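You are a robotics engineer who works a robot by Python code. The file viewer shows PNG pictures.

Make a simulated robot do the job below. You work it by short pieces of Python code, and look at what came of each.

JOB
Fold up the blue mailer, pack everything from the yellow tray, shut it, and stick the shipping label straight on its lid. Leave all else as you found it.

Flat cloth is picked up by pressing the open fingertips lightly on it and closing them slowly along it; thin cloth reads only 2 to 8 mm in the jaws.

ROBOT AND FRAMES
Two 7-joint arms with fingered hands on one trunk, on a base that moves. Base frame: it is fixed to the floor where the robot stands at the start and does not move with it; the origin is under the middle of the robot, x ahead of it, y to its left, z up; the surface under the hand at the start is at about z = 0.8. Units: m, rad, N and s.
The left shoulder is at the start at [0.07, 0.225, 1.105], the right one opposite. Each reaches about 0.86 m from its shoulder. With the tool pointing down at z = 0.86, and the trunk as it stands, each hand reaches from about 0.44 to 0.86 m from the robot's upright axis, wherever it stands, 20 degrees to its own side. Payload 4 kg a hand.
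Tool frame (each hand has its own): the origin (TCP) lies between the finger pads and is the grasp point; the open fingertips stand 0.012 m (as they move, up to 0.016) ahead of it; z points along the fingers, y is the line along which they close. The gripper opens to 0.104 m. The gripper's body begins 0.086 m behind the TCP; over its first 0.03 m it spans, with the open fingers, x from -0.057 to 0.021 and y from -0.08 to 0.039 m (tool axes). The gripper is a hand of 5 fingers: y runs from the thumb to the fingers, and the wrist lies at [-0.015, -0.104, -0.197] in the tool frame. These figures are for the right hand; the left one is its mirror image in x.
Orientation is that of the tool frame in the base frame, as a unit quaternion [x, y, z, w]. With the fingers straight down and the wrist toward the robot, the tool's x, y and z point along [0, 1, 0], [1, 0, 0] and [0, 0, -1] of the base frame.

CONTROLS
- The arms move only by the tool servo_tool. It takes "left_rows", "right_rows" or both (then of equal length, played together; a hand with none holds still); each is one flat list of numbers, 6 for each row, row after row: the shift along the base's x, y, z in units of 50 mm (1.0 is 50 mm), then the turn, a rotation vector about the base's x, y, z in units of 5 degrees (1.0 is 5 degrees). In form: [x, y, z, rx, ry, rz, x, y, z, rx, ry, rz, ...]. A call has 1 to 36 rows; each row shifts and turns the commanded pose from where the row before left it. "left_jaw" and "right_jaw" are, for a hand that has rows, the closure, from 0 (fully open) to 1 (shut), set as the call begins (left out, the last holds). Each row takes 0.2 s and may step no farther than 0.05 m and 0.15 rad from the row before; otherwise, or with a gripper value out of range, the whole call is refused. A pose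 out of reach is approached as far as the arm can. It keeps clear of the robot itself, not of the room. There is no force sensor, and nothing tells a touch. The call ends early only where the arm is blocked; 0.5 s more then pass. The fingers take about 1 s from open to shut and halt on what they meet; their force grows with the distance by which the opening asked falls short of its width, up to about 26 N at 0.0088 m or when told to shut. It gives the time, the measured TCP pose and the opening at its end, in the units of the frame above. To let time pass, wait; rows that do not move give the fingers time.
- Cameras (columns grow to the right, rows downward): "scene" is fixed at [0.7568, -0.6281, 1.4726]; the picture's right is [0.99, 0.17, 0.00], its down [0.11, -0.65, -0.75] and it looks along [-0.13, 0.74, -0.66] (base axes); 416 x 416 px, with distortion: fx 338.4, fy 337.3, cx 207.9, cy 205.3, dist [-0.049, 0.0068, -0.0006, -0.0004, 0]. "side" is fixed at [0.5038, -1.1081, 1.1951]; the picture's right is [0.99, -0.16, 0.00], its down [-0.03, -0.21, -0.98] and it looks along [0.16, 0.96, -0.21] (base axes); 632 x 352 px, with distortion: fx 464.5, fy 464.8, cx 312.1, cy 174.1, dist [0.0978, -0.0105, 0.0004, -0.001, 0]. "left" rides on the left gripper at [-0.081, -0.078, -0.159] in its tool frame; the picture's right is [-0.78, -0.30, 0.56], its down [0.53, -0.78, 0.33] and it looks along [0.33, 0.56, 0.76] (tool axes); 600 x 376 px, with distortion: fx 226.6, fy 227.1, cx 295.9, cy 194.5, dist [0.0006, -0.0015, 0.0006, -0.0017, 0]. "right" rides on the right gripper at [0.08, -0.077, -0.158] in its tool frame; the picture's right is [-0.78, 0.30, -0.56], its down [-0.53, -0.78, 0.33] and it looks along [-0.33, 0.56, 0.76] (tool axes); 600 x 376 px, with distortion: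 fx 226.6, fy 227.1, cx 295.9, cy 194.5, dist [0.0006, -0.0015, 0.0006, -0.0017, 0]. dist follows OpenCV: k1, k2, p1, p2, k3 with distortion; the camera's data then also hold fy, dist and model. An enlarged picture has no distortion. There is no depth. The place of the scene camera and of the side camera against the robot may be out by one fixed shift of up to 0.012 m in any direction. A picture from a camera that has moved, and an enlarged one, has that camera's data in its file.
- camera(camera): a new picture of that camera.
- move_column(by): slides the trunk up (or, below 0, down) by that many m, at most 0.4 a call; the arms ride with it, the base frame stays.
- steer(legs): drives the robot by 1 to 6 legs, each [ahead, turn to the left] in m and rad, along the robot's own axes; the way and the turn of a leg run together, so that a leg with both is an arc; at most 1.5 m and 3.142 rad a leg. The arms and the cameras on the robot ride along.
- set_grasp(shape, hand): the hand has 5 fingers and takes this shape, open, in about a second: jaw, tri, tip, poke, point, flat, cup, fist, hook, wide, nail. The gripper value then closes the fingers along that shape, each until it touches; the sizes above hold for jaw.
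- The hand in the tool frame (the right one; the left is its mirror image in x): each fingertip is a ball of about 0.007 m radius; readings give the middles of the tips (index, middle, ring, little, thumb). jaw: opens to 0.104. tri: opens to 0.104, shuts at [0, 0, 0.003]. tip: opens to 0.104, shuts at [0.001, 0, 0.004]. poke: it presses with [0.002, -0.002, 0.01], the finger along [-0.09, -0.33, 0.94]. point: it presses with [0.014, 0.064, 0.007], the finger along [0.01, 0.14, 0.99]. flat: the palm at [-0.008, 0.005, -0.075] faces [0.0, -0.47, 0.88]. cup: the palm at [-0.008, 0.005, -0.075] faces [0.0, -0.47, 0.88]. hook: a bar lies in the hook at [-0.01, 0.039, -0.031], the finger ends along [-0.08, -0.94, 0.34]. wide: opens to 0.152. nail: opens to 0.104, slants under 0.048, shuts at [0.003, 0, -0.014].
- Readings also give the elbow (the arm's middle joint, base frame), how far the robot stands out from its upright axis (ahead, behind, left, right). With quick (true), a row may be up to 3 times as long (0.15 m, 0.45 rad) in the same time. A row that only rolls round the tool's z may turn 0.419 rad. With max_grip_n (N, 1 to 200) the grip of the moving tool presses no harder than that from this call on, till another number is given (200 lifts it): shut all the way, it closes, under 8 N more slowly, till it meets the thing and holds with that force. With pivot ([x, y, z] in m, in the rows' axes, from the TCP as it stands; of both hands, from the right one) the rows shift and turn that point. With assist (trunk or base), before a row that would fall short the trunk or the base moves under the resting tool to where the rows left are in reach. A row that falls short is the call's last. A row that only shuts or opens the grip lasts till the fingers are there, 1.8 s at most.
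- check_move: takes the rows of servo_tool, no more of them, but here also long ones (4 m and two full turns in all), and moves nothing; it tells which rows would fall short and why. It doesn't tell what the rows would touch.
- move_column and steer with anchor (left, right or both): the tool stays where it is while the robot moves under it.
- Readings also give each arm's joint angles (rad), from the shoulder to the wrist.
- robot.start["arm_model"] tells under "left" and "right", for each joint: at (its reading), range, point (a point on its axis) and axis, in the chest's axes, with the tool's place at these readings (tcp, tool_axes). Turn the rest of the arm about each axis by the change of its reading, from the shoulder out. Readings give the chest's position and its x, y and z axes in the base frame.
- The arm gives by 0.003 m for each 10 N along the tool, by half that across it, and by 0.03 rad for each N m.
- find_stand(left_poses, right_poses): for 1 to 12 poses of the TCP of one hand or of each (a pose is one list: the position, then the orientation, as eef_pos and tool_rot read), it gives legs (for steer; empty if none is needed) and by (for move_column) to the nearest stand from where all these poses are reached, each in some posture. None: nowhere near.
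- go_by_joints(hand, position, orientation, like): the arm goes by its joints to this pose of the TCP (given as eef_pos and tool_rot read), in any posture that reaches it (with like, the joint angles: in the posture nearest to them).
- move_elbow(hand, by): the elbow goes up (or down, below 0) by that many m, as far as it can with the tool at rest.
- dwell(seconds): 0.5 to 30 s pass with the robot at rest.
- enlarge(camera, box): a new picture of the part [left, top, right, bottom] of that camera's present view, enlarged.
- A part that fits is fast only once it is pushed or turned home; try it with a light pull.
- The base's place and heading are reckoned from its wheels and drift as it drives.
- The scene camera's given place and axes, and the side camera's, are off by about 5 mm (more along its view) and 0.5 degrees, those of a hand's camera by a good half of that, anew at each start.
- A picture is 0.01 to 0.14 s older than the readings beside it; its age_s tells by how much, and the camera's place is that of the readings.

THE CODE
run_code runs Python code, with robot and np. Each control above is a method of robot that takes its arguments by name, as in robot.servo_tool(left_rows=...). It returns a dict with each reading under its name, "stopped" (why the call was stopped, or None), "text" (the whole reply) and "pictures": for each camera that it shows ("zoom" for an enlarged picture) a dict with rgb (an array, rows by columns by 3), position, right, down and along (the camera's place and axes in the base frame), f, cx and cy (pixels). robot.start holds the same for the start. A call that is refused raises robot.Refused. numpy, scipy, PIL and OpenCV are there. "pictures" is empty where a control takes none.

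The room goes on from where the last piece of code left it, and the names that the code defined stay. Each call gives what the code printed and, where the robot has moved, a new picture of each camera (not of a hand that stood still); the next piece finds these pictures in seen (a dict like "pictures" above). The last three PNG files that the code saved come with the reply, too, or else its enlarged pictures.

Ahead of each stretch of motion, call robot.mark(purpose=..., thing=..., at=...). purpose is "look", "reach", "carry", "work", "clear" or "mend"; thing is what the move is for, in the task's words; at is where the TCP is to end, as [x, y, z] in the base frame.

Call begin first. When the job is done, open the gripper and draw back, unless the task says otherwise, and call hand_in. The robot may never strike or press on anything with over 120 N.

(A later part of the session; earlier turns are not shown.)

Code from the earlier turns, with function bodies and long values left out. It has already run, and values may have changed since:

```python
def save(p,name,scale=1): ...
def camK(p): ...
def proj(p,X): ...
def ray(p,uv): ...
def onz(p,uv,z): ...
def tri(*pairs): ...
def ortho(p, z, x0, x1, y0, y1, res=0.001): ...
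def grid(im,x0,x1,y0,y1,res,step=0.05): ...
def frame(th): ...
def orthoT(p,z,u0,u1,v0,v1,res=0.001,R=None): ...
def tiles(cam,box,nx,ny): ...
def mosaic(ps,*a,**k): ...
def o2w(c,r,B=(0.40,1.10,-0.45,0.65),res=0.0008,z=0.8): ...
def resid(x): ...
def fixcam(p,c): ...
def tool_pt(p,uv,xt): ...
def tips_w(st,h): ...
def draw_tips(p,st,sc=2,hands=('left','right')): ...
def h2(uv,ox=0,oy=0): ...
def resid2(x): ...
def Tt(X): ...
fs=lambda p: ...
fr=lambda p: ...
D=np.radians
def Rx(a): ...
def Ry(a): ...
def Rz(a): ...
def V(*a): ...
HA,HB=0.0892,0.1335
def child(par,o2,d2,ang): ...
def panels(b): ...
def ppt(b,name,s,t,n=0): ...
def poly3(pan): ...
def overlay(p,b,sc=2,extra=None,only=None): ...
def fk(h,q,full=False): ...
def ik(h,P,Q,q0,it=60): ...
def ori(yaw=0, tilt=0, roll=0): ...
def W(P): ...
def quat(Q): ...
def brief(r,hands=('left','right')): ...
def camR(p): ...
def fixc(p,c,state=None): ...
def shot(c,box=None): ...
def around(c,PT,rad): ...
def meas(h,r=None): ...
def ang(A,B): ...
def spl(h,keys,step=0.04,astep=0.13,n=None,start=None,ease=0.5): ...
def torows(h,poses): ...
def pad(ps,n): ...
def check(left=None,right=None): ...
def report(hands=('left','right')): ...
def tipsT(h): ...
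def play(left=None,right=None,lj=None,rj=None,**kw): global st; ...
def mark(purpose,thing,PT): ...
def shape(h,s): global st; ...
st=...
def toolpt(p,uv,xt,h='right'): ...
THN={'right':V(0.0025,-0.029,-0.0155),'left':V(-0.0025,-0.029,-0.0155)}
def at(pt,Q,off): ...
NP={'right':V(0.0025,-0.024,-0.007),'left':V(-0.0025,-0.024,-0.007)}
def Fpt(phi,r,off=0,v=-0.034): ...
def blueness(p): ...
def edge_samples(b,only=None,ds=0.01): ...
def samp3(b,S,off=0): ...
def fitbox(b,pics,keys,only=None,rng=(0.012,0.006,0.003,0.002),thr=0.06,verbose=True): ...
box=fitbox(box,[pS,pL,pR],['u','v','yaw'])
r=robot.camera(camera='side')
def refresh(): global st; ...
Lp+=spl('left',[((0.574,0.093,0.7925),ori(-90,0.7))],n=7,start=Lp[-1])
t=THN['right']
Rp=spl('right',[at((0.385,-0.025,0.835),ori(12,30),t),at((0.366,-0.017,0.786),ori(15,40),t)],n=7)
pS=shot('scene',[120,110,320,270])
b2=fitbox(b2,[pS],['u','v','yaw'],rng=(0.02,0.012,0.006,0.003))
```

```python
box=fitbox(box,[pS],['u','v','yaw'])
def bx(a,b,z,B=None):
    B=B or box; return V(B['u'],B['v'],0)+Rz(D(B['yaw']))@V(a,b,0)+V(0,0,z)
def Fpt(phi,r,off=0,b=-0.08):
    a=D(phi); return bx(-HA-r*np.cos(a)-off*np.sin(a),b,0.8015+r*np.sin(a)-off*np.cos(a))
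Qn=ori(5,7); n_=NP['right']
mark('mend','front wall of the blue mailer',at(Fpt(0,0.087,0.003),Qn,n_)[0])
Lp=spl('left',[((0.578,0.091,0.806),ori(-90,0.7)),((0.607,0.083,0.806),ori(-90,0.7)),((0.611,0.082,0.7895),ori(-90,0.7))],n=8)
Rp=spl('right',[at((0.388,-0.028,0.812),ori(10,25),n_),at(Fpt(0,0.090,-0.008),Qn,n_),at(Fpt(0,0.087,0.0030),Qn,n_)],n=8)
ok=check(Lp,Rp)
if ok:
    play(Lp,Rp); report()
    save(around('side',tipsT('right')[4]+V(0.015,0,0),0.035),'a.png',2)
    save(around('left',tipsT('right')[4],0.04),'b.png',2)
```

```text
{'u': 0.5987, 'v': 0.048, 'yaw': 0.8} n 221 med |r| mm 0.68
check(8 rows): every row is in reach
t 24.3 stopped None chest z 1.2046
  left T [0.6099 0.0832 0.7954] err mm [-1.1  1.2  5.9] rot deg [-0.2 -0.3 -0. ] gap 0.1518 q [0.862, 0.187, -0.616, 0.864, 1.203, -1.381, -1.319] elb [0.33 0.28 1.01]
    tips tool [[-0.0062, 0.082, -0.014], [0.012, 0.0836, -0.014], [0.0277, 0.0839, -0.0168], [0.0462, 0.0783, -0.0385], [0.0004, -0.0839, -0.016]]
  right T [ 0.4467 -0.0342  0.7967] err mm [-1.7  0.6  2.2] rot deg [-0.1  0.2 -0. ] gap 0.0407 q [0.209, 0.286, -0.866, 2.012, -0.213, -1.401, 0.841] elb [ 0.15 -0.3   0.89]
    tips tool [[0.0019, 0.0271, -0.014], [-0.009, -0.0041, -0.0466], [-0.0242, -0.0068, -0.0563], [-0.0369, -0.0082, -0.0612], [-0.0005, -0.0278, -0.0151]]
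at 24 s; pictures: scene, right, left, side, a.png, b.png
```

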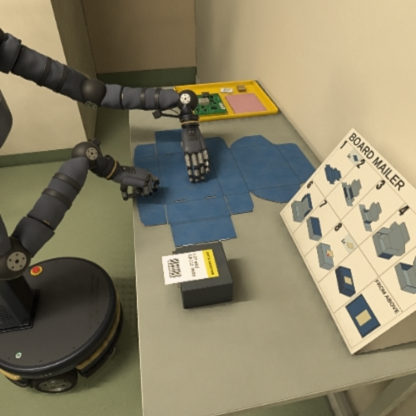

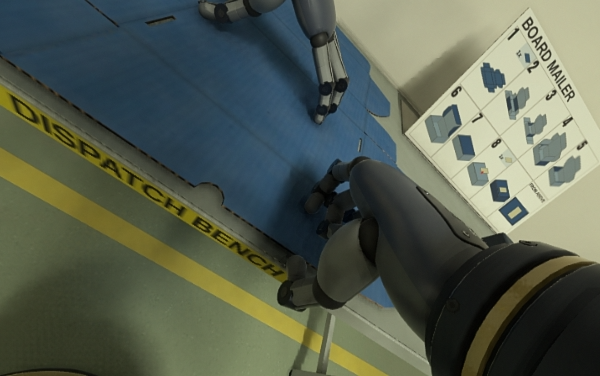

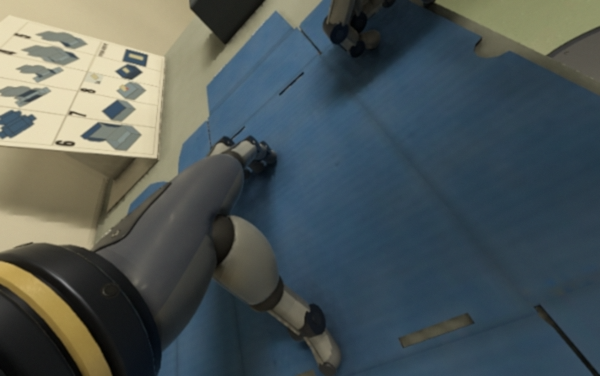

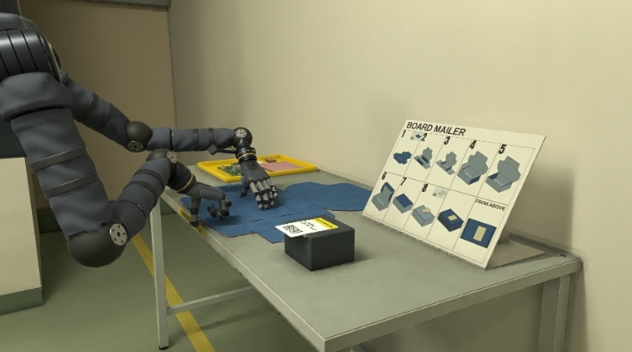

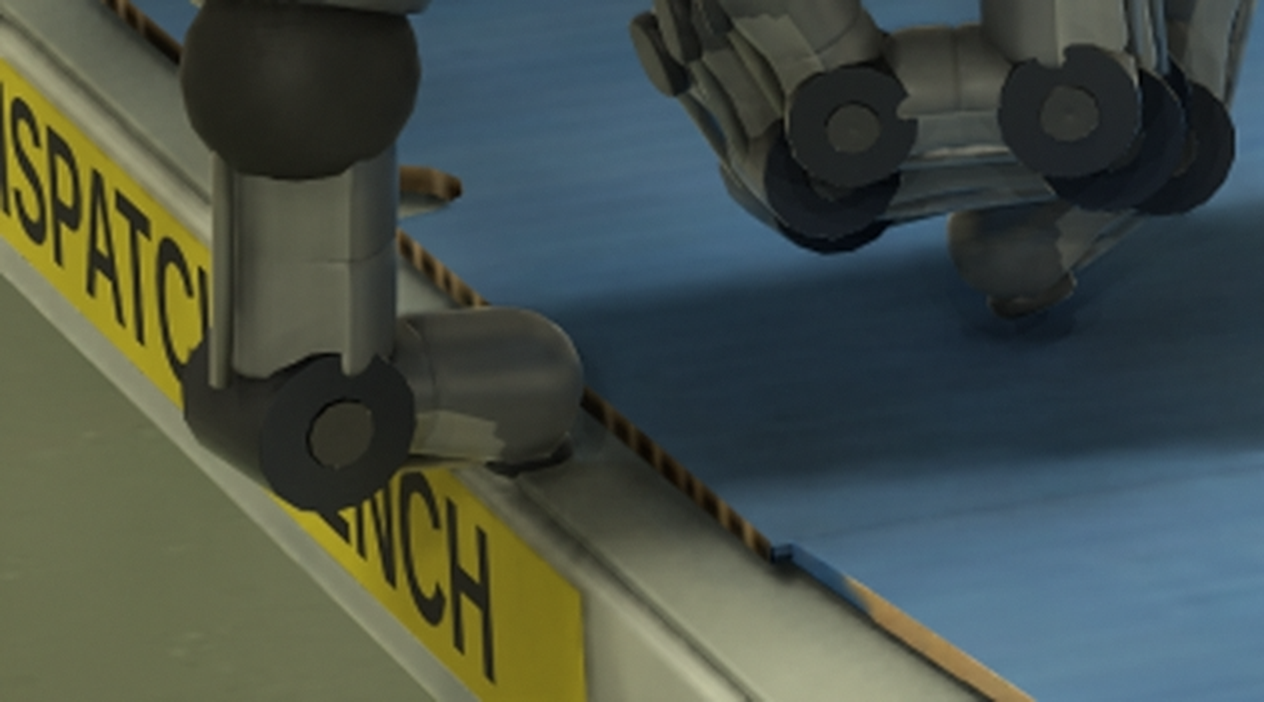

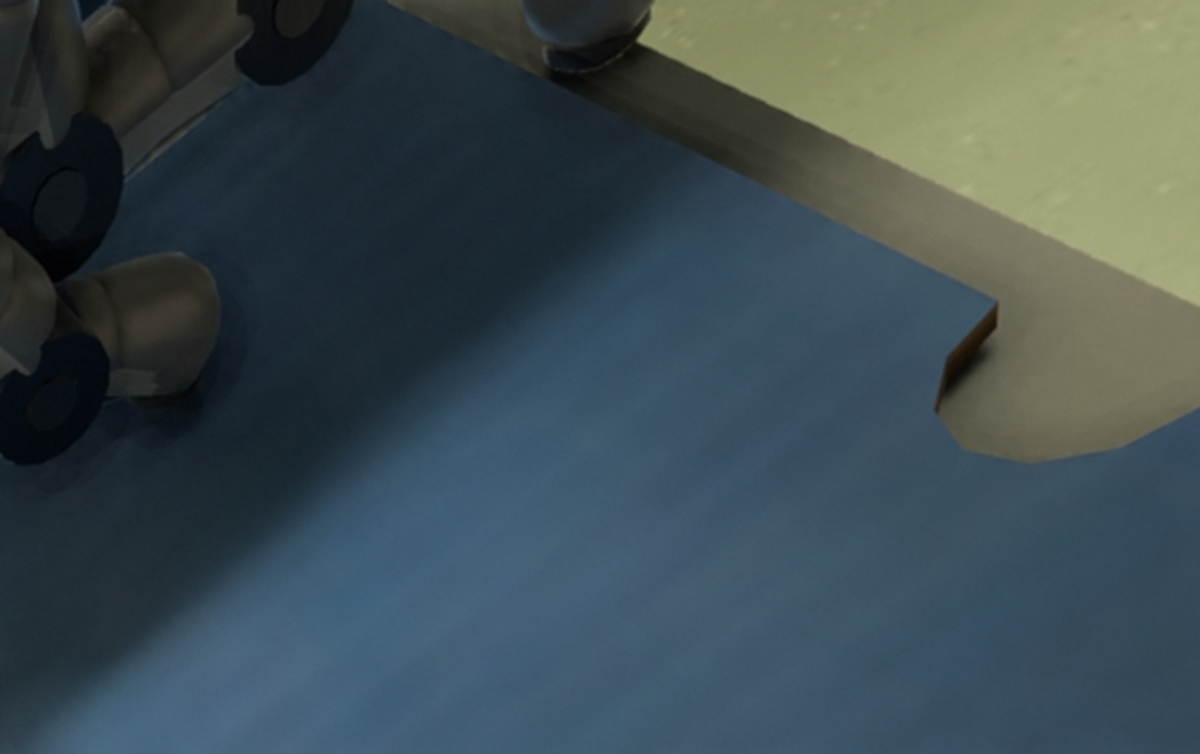

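```python
def zoombox(c,PT,rad):
    p=shot(c); X=W(PT); uv=proj(p,X); d=(X-p['position'])@p['along']; r=rad*p['f']/d; H,Wd=p['rgb'].shape[:2]
    rx=r*max(1,Wd/H); return [max(0,uv[0]-rx),max(0,uv[1]-r),min(Wd,uv[0]+rx),min(H,uv[1]+r)]
zb=zoombox('side',V(0.45,-0.034,0.82),0.05)
seg1=[at(Fpt(0,r,o),Qn,n_) for r,o in ((0.082,0.003),(0.079,0.003),(0.077,0.003))]+[at(Fpt(ph,r,0.003),Qn,n_) for ph,r in ((2,0.0765),(5,0.076),(9,0.0755),(15,0.0745))]
seg2=[at(Fpt(ph,r,0.003),Qn,n_) for ph,r in ((22,0.0738),(31,0.073),(41,0.0725),(50,0.072),(56,0.072))]
mark('work','front wall of the blue mailer',seg2[-1][0])
play(right=seg1); s1=shot('side',zb); report()
f=s1['rgb']
play(right=seg2); s2=shot('side',zb); report()
save(s1,'a.png',2); save(s2,'b.png',2)
save(around('right',tipsT('right')[4],0.04),'c.png',2)
```

```text
t 26.2 stopped None chest z 1.2044
  left T [0.6119 0.0812 0.7961] err mm [ 0.9 -0.8  6.6] rot deg [-0.2 -0.4  0.1] gap 0.1519 q [0.862, 0.187, -0.616, 0.867, 1.203, -1.379, -1.316] elb [0.33 0.27 1.  ]
    tips tool [[-0.0058, 0.0828, -0.0138], [0.012, 0.0836, -0.014], [0.0277, 0.0839, -0.0168], [0.0462, 0.0783, -0.0385], [0.0012, -0.0837, -0.0166]]
  right T [ 0.4605 -0.0361  0.8117] err mm [-2.1 -1.6 -2.2] rot deg [-0.2  0.2 -0. ] gap 0.0409 q [0.25, 0.274, -0.841, 2.016, -0.175, -1.436, 0.806] elb [ 0.16 -0.3   0.9 ]
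    tips tool [[0.0019, 0.0271, -0.014], [-0.009, -0.0041, -0.0466], [-0.0242, -0.0068, -0.0563], [-0.0369, -0.0082, -0.0612], [0.0011, -0.0301, -0.0153]]
t 27.7 stopped None chest z 1.2044
  left T [0.6118 0.0817 0.7958] err mm [ 0.8 -0.3  6.3] rot deg [-0.4 -0.4  0.1] gap 0.1517 q [0.862, 0.188, -0.613, 0.866, 1.206, -1.379, -1.323] elb [0.33 0.27 1.  ]
    tips tool [[-0.0058, 0.0828, -0.0138], [0.01, 0.0828, -0.0128], [0.0277, 0.0839, -0.0168], [0.0462, 0.0783, -0.0385], [0.0004, -0.084, -0.0164]]
  right T [ 0.4913 -0.0361  0.8545] err mm [-1.3 -1.9 -1. ] rot deg [-0.2  0.2 -0. ] gap 0.0419 q [0.358, 0.227, -0.784, 2.009, -0.093, -1.525, 0.737] elb [ 0.2  -0.29  0.9 ]
    tips tool [[0.0019, 0.0271, -0.014], [-0.009, -0.0041, -0.0466], [-0.0242, -0.0068, -0.0563], [-0.0369, -0.0082, -0.0612], [0.0033, -0.027, -0.0157]]
at 28 s; pictures: scene, right, side, a.png, b.png, c.png
```

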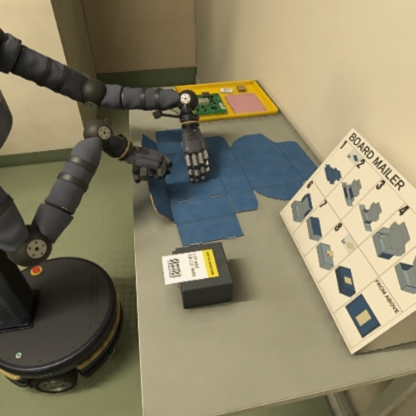

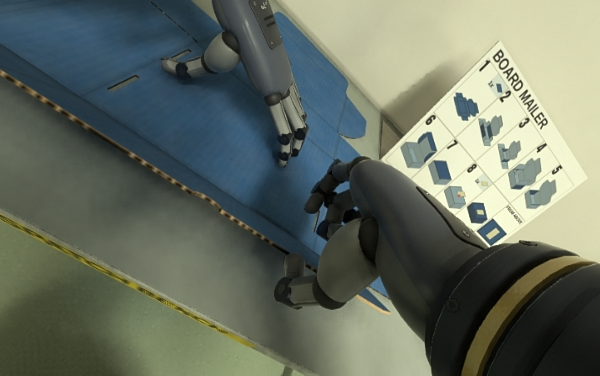

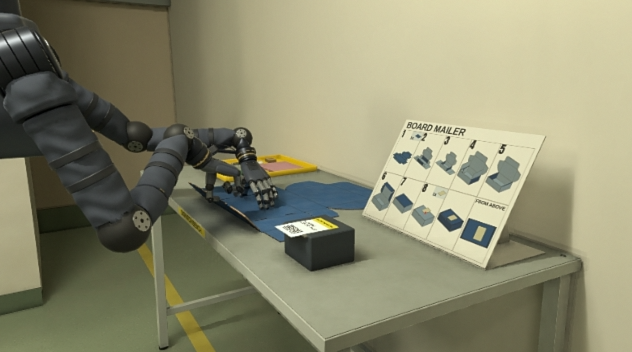

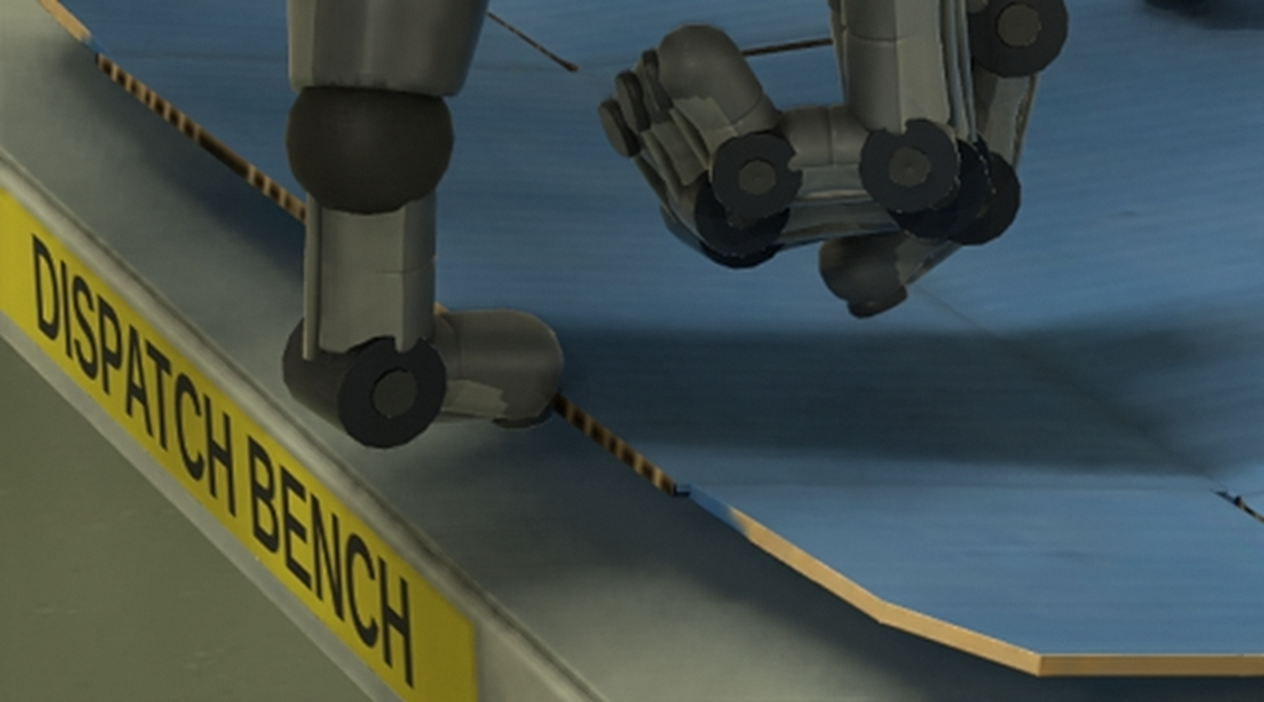

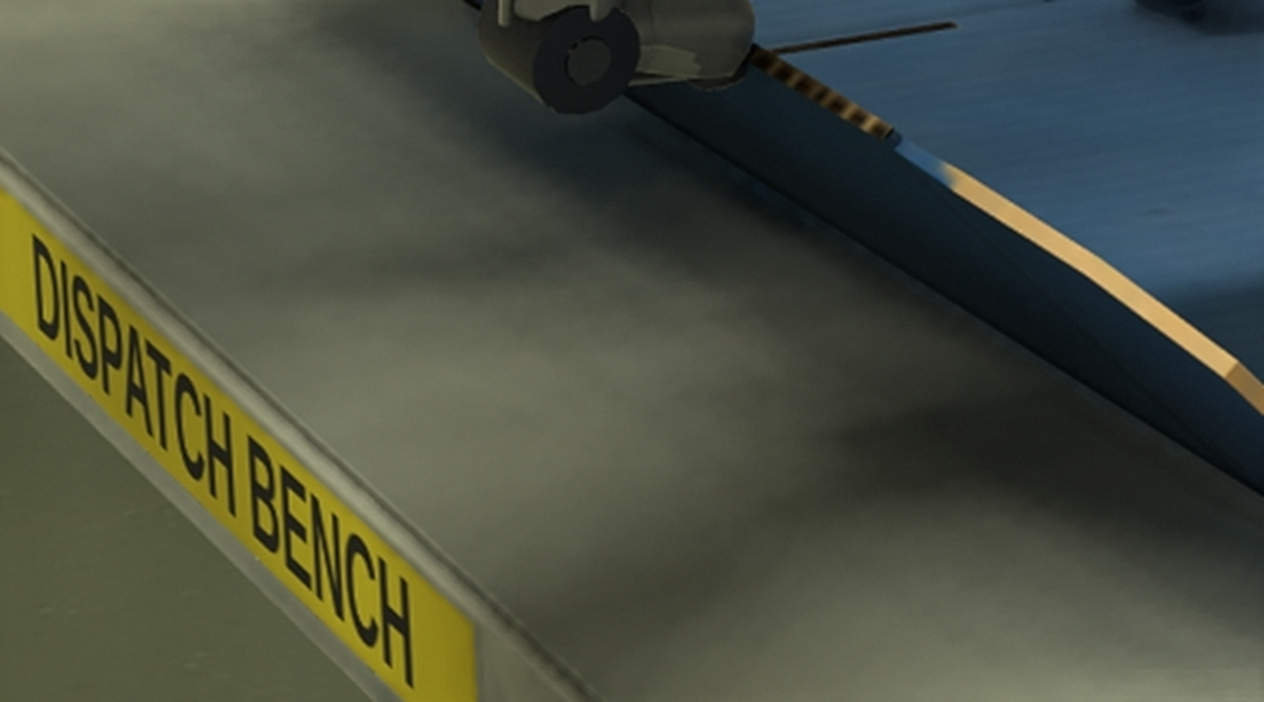

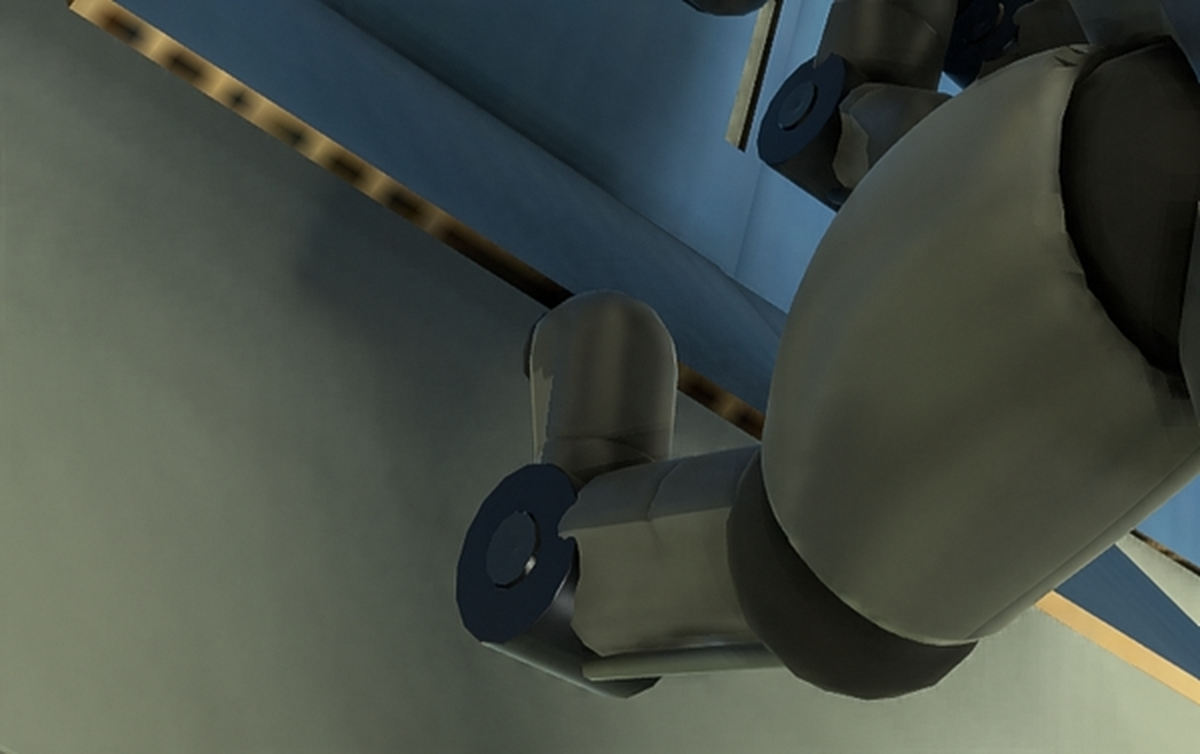

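```python
def look(b,keys,rng=(0.012,0.006,0.003,0.002),cams=('scene','side','left'),only=None,show=('scene','side')):
    global PICS
    c=V(b['u']+0.05,b['v'],0.88); PICS={}
    for k in cams:
        PICS[k]=around(k,c,0.30) if k=='scene' else around(k,c,0.19) if k=='side' else shot(k)
    b=fitbox(b,list(PICS.values()),keys,only=only,rng=rng)
    for n,k in zip('abc',show): save(overlay(PICS[k],b,2.5 if k=='scene' else 2),n+'.png')
    return b
box.update(F=48,u=box['u']+0.008)
box=look(box,['u','v','yaw','F'],show=('scene','side','left'))
print(tipsT('right')[4],ppt(box,'F',0,0.0825))
```

```text
{'u': 0.6093, 'v': 0.049, 'yaw': 2.5, 'F': 47.9} n 401 med |r| mm 0.64
[ 0.46246283 -0.0352013   0.86689289] [0.46497574 0.04262722 0.86271773]
at 28 s; pictures: a.png, b.png, c.png
```

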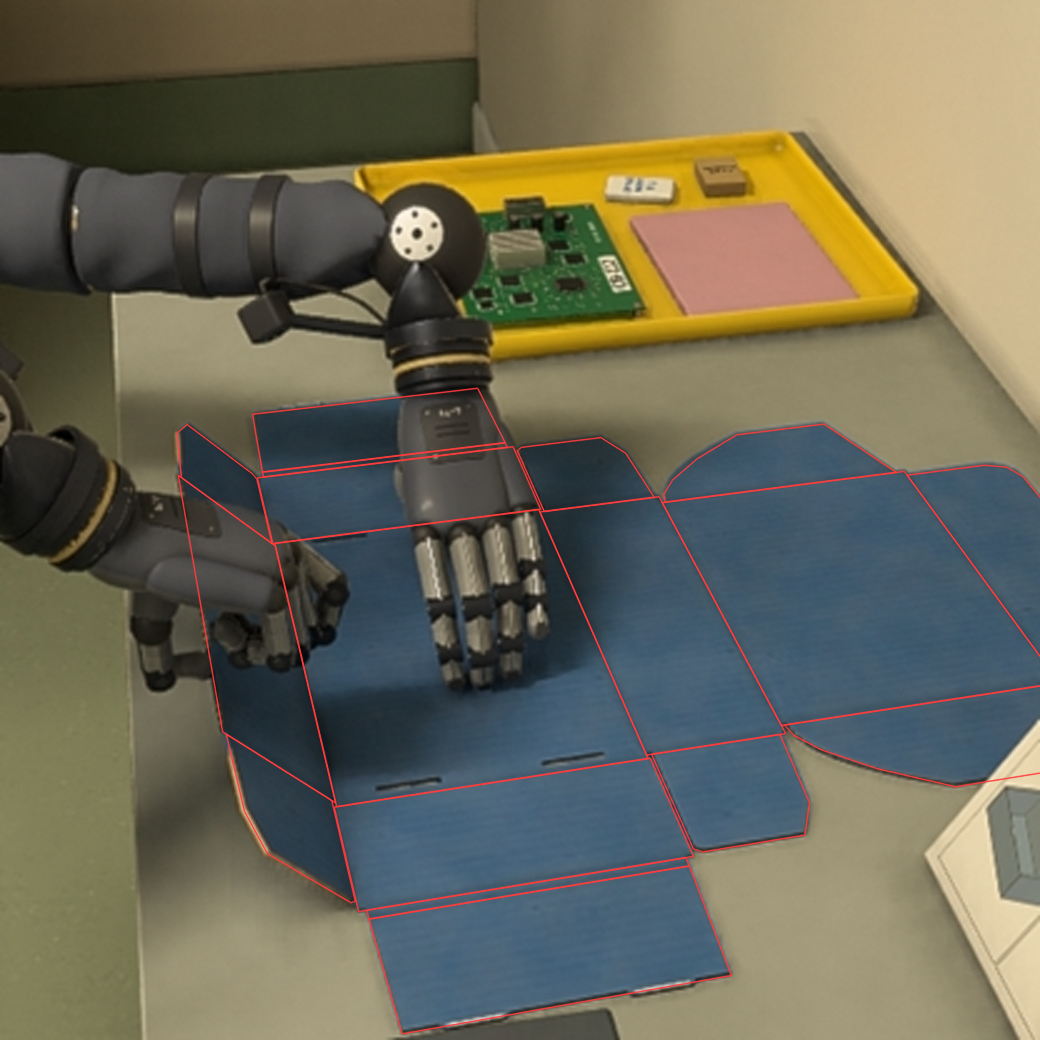

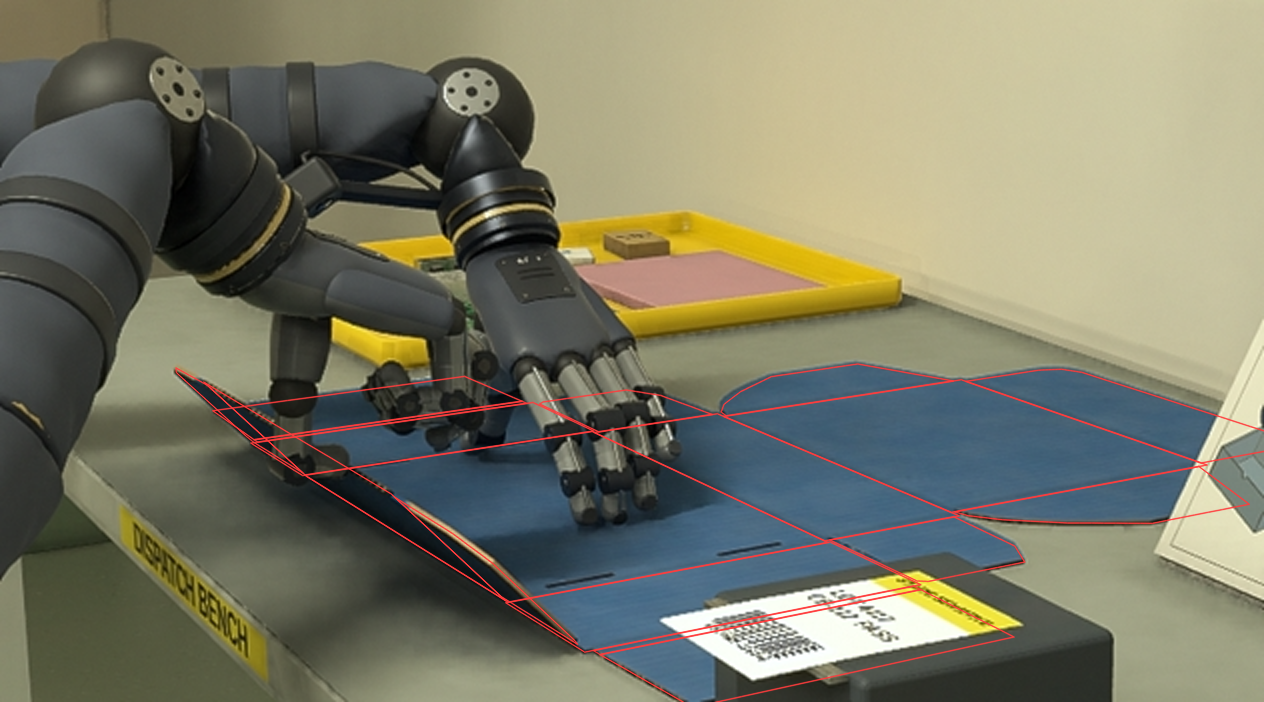

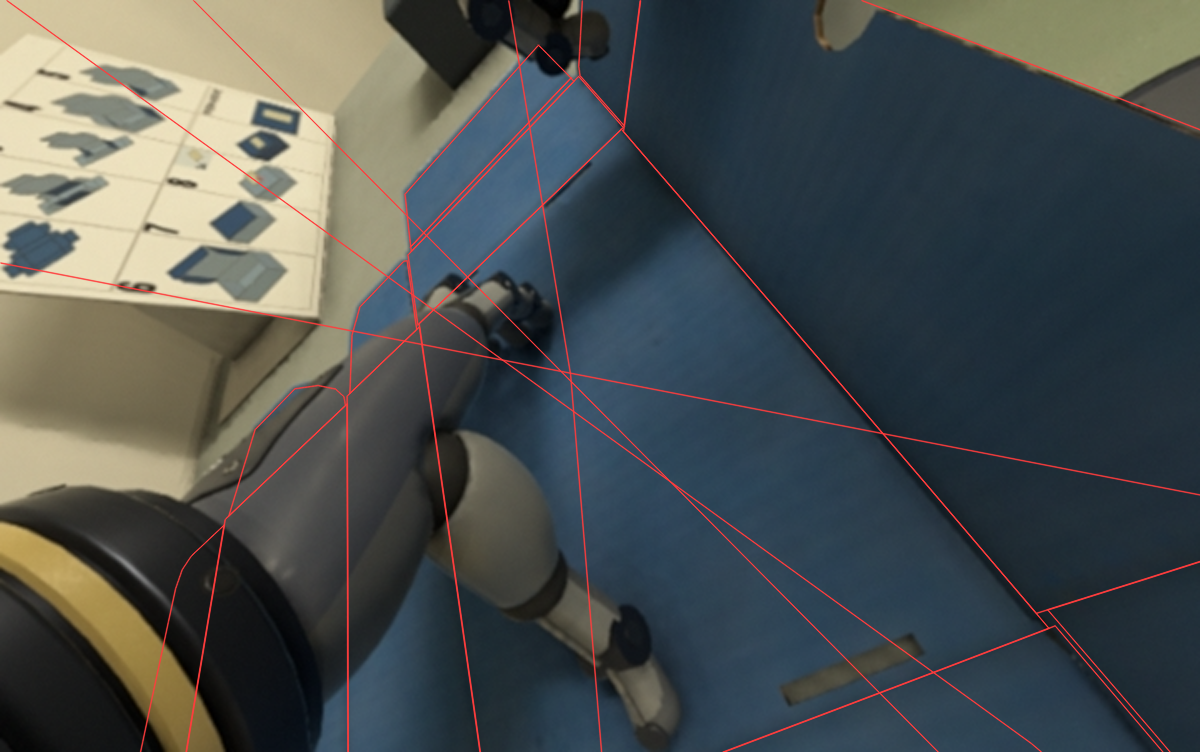

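```python
t=THN['right']; Qn=ori(4,7)
def groove(ph,intf=0.002): return Fpt(ph,0.0825-intf,0,-0.082)+Rz(D(box['yaw']))@V(-0.0059+0.001,0,0.0042-0.002)
keys=[at(groove(60),Qn,t),at(groove(75),ori(4,9),t),at(groove(90),ori(4,12),t),at(Fpt(102,0.078,0.0085,-0.082),ori(4,12),t),at(Fpt(110,0.069,0.009,-0.082),ori(4,8),t),at(Fpt(115,0.068,0.009,-0.082),ori(4,5),t)]
Rp=spl('right',keys,step=0.014)
mark('work','front wall of the blue mailer',Rp[-1][0])
check(right=Rp); play(right=Rp); report(('right',))
box.update(F=113); box=look(box,['u','v','yaw','F'],cams=('scene','side'),show=('scene','side'))
```

```text
check(8 rows): every row is in reach
t 29.7 stopped None chest z 1.2041
  right T [ 0.5731 -0.0378  0.8567] err mm [-1.6 -1.5  2.7] rot deg [ 0.4  0.1 -0.1] gap 0.0415 q [0.567, 0.201, -0.764, 1.719, 0.066, -1.433, 0.733] elb [ 0.26 -0.28  0.94]
    tips tool [[0.0019, 0.0271, -0.014], [-0.009, -0.0041, -0.0466], [-0.0242, -0.0068, -0.0563], [-0.0369, -0.0082, -0.0612], [0.0038, -0.0292, -0.0151]]
{'u': 0.6158, 'v': 0.0483, 'yaw': 4.9, 'F': 106.0} n 435 med |r| mm 0.60
at 30 s; pictures: scene, right, side, a.png, b.png
```

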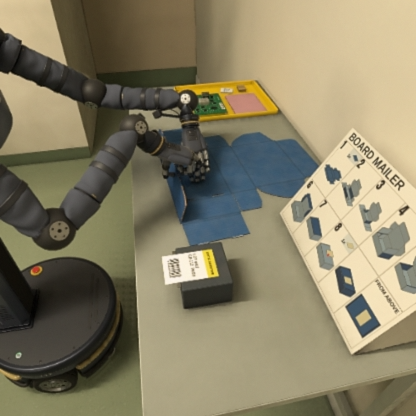

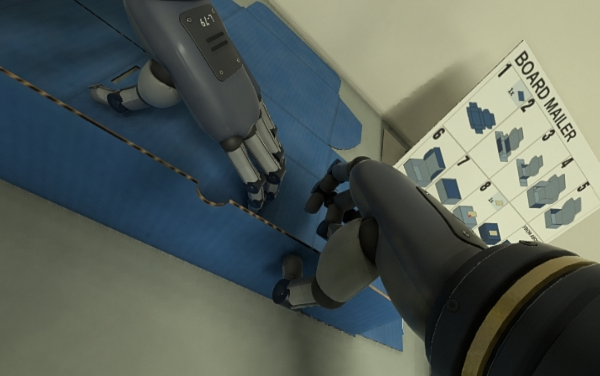

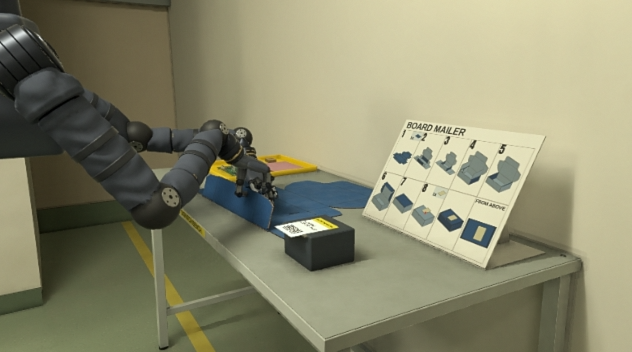

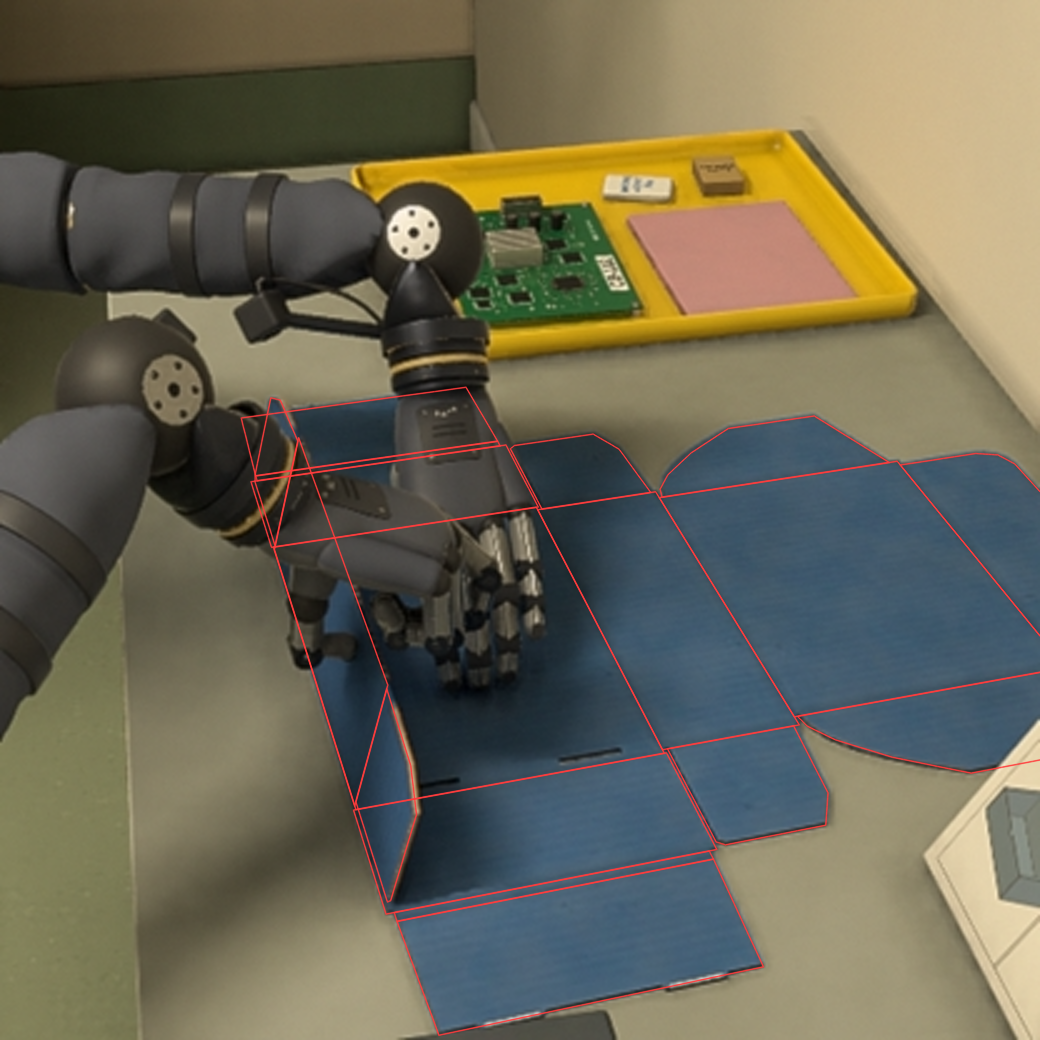

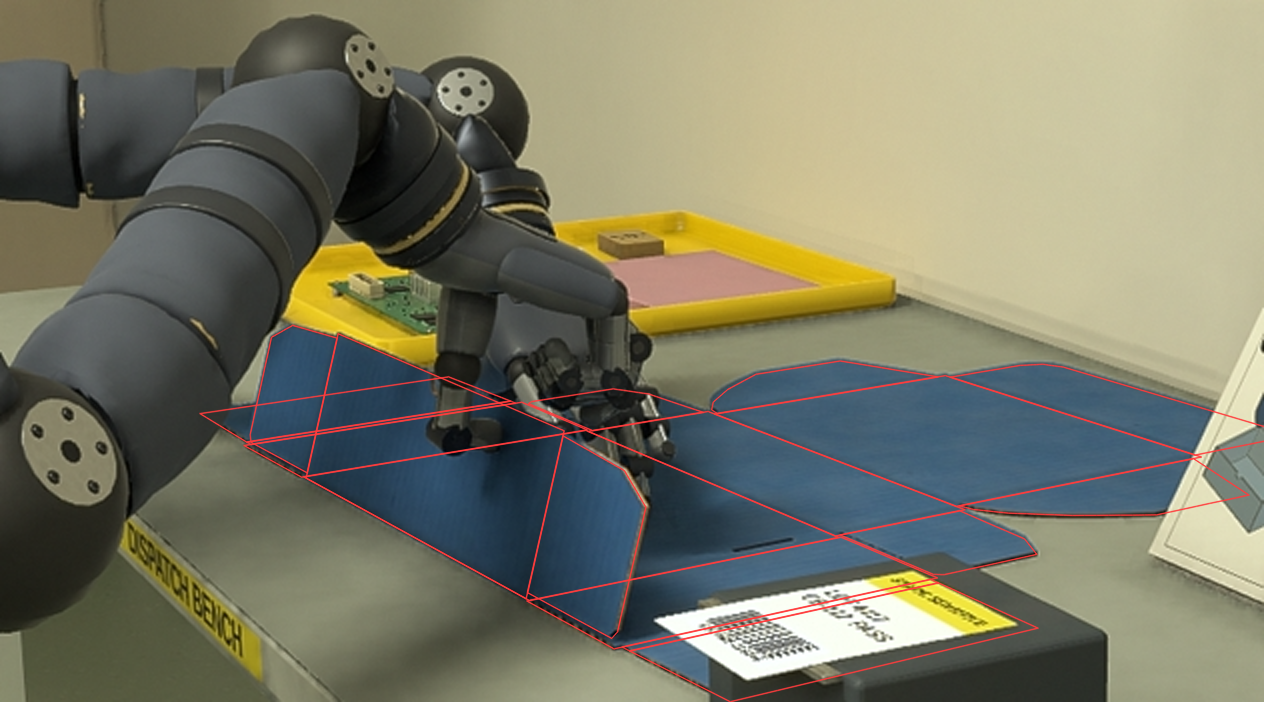

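```python
Rp=spl('right',[at(Fpt(90,0.068,0.009,-0.082),ori(4,5),t),at(Fpt(72,0.068,0.009,-0.082),ori(4,8),t)],step=0.014)
play(right=Rp); report()
box.update(F=78); box=look(box,['u','v','yaw','F'],rng=(0.02,0.012,0.006,0.003),cams=('scene','side'),show=('scene','side'))
save(around('right',tipsT('right')[4],0.04),'c.png',2)
```

```text
t 31.7 stopped None chest z 1.2046
  left T [0.612  0.082  0.7943] err mm [1.  0.  4.8] rot deg [-0.4 -0.4 -0. ] gap 0.1518 q [0.86, 0.187, -0.613, 0.866, 1.206, -1.379, -1.323] elb [0.33 0.27 1.  ]
    tips tool [[-0.0058, 0.0828, -0.0138], [0.01, 0.0828, -0.0128], [0.0277, 0.0839, -0.0168], [0.0462, 0.0783, -0.0385], [0.0004, -0.084, -0.0164]]
  right T [ 0.5358 -0.044   0.8532] err mm [ 0.5 -0.2  1.1] rot deg [ 0.2 -0.  -0.1] gap 0.0411 q [0.473, 0.265, -0.805, 1.883, -0.016, -1.445, 0.794] elb [ 0.23 -0.29  0.92]
    tips tool [[0.0019, 0.0271, -0.014], [-0.009, -0.0041, -0.0466], [-0.0242, -0.0068, -0.0563], [-0.0369, -0.0082, -0.0612], [0.0023, -0.0292, -0.0146]]
{'u': 0.6163, 'v': 0.0486, 'yaw': 4.8, 'F': 72.5} n 410 med |r| mm 0.57
at 32 s; pictures: scene, right, side, a.png, b.png, c.png
```

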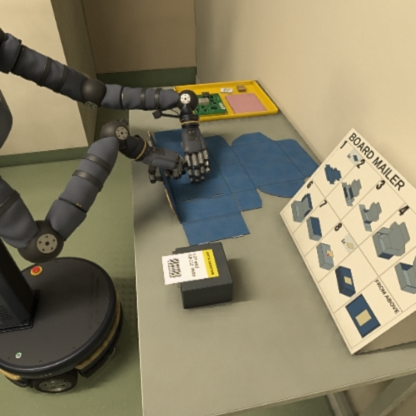

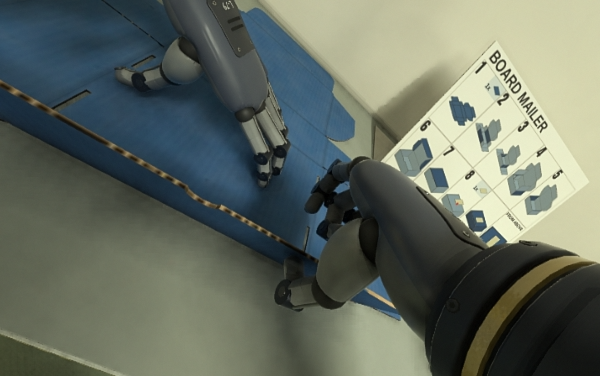

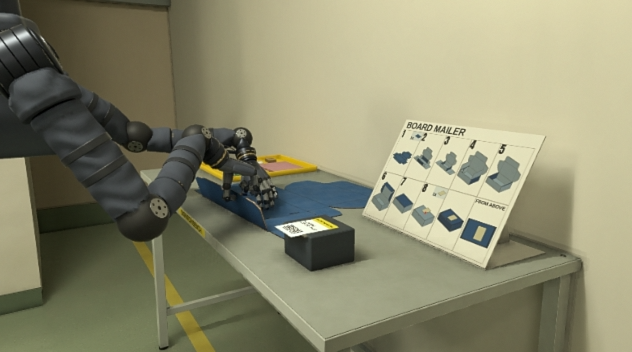

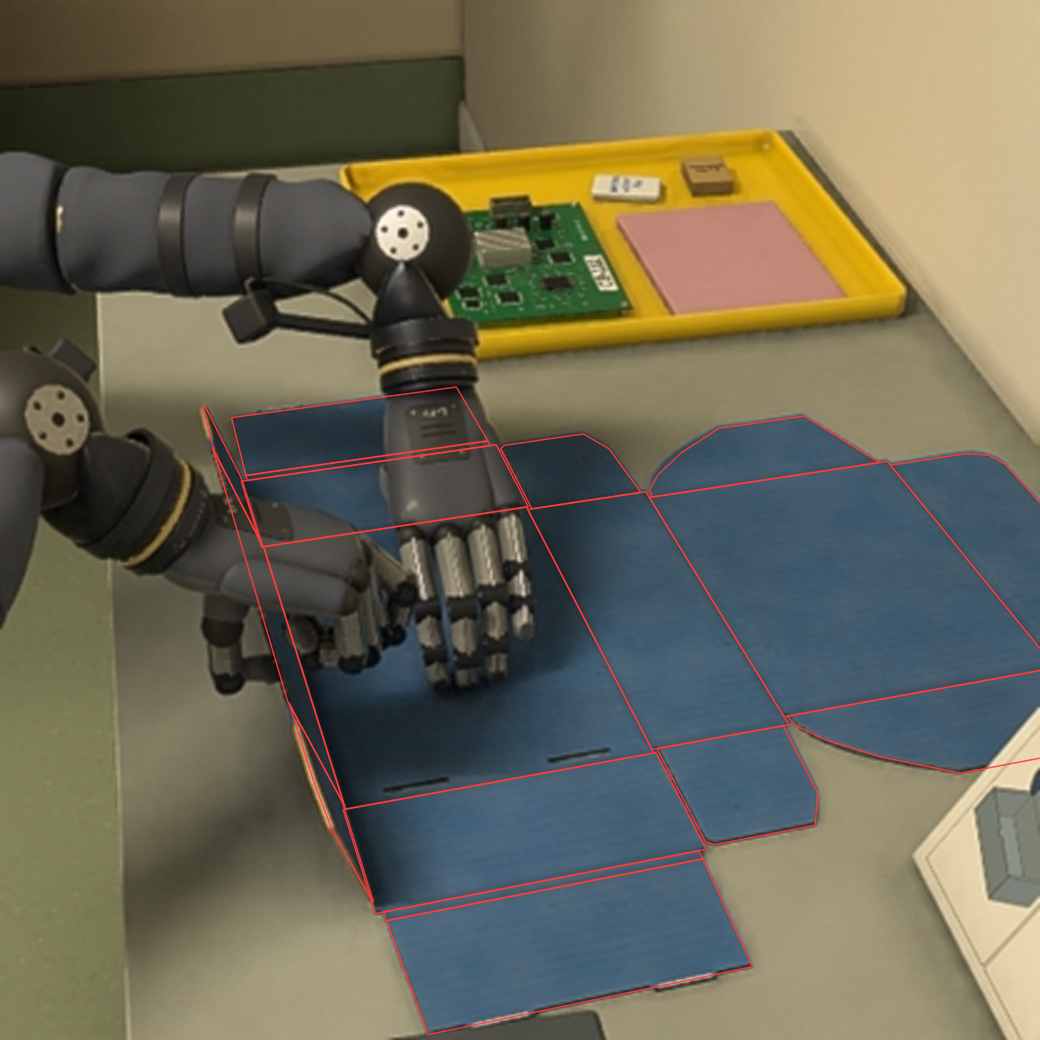

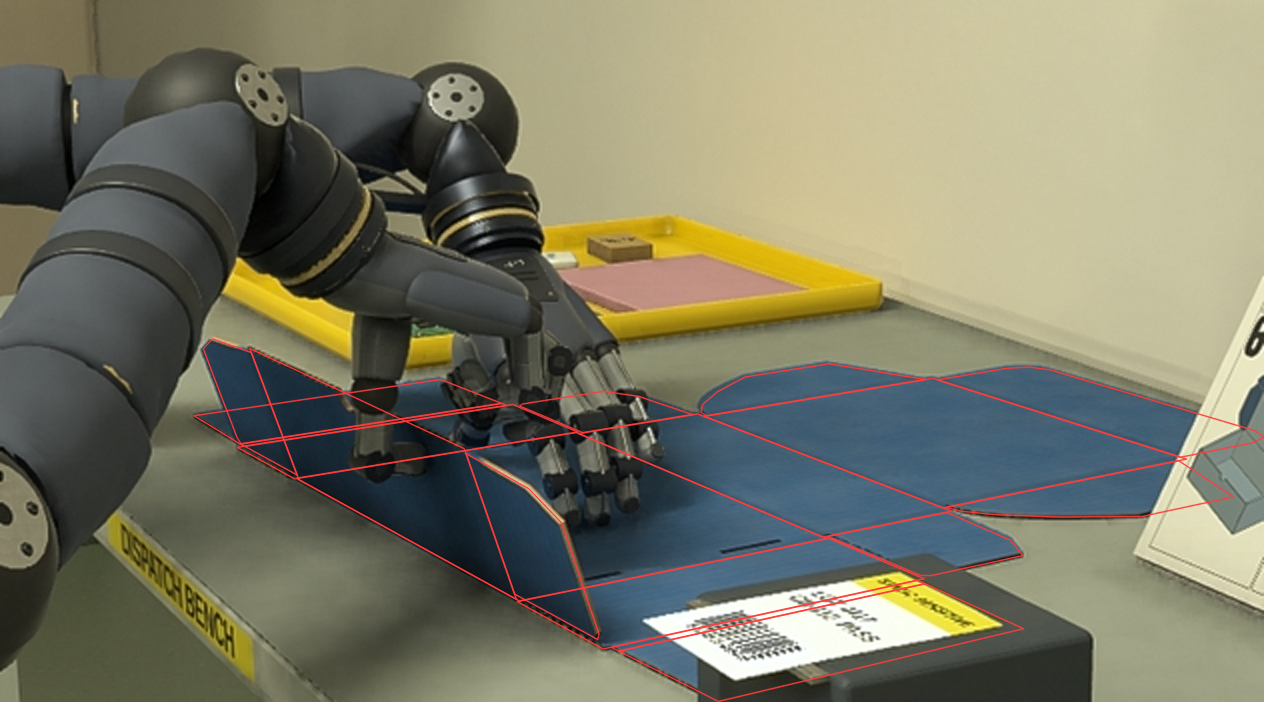

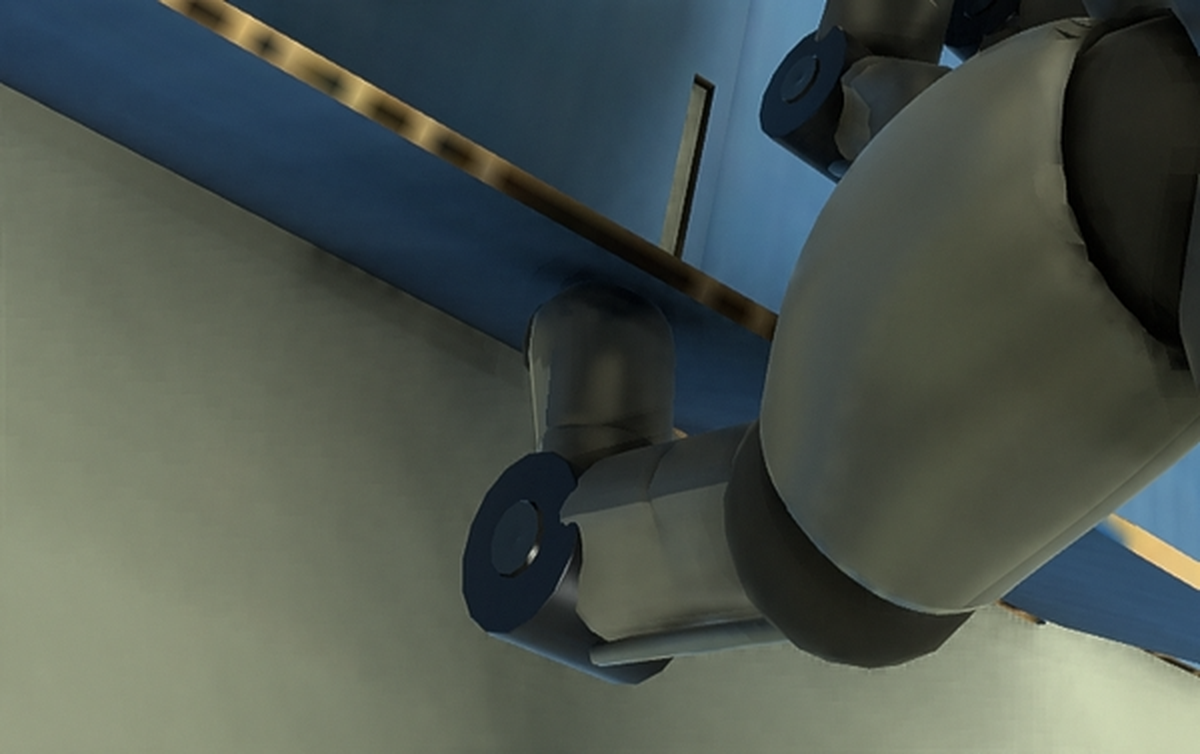

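```python
Rp=spl('right',[at(Fpt(58,0.069,0.009,-0.082),ori(4,12),t),at(Fpt(45,0.070,0.009,-0.082),ori(4,18),t)],step=0.014)
play(right=Rp); report(('right',))
box.update(F=58); box=look(box,['u','v','yaw','F'],rng=(0.025,0.012,0.006,0.003),cams=('scene','side'),show=('scene','side'))
save(around('right',tipsT('right')[4],0.04),'c.png',2)
```

```text
t 32.8 stopped None chest z 1.2046
  right T [ 0.5127 -0.0449  0.8389] err mm [1.6 0.6 0. ] rot deg [0.3 0.  0. ] gap 0.0411 q [0.325, 0.333, -0.873, 1.979, -0.26, -1.29, 0.909] elb [ 0.18 -0.32  0.91]
    tips tool [[0.0019, 0.0271, -0.014], [-0.009, -0.0041, -0.0466], [-0.0242, -0.0068, -0.0563], [-0.0369, -0.0082, -0.0612], [0.0023, -0.0292, -0.0146]]
{'u': 0.6163, 'v': 0.0485, 'yaw': 4.8, 'F': 50.5} n 378 med |r| mm 0.67
at 33 s; pictures: scene, right, side, a.png, b.png, c.png
```

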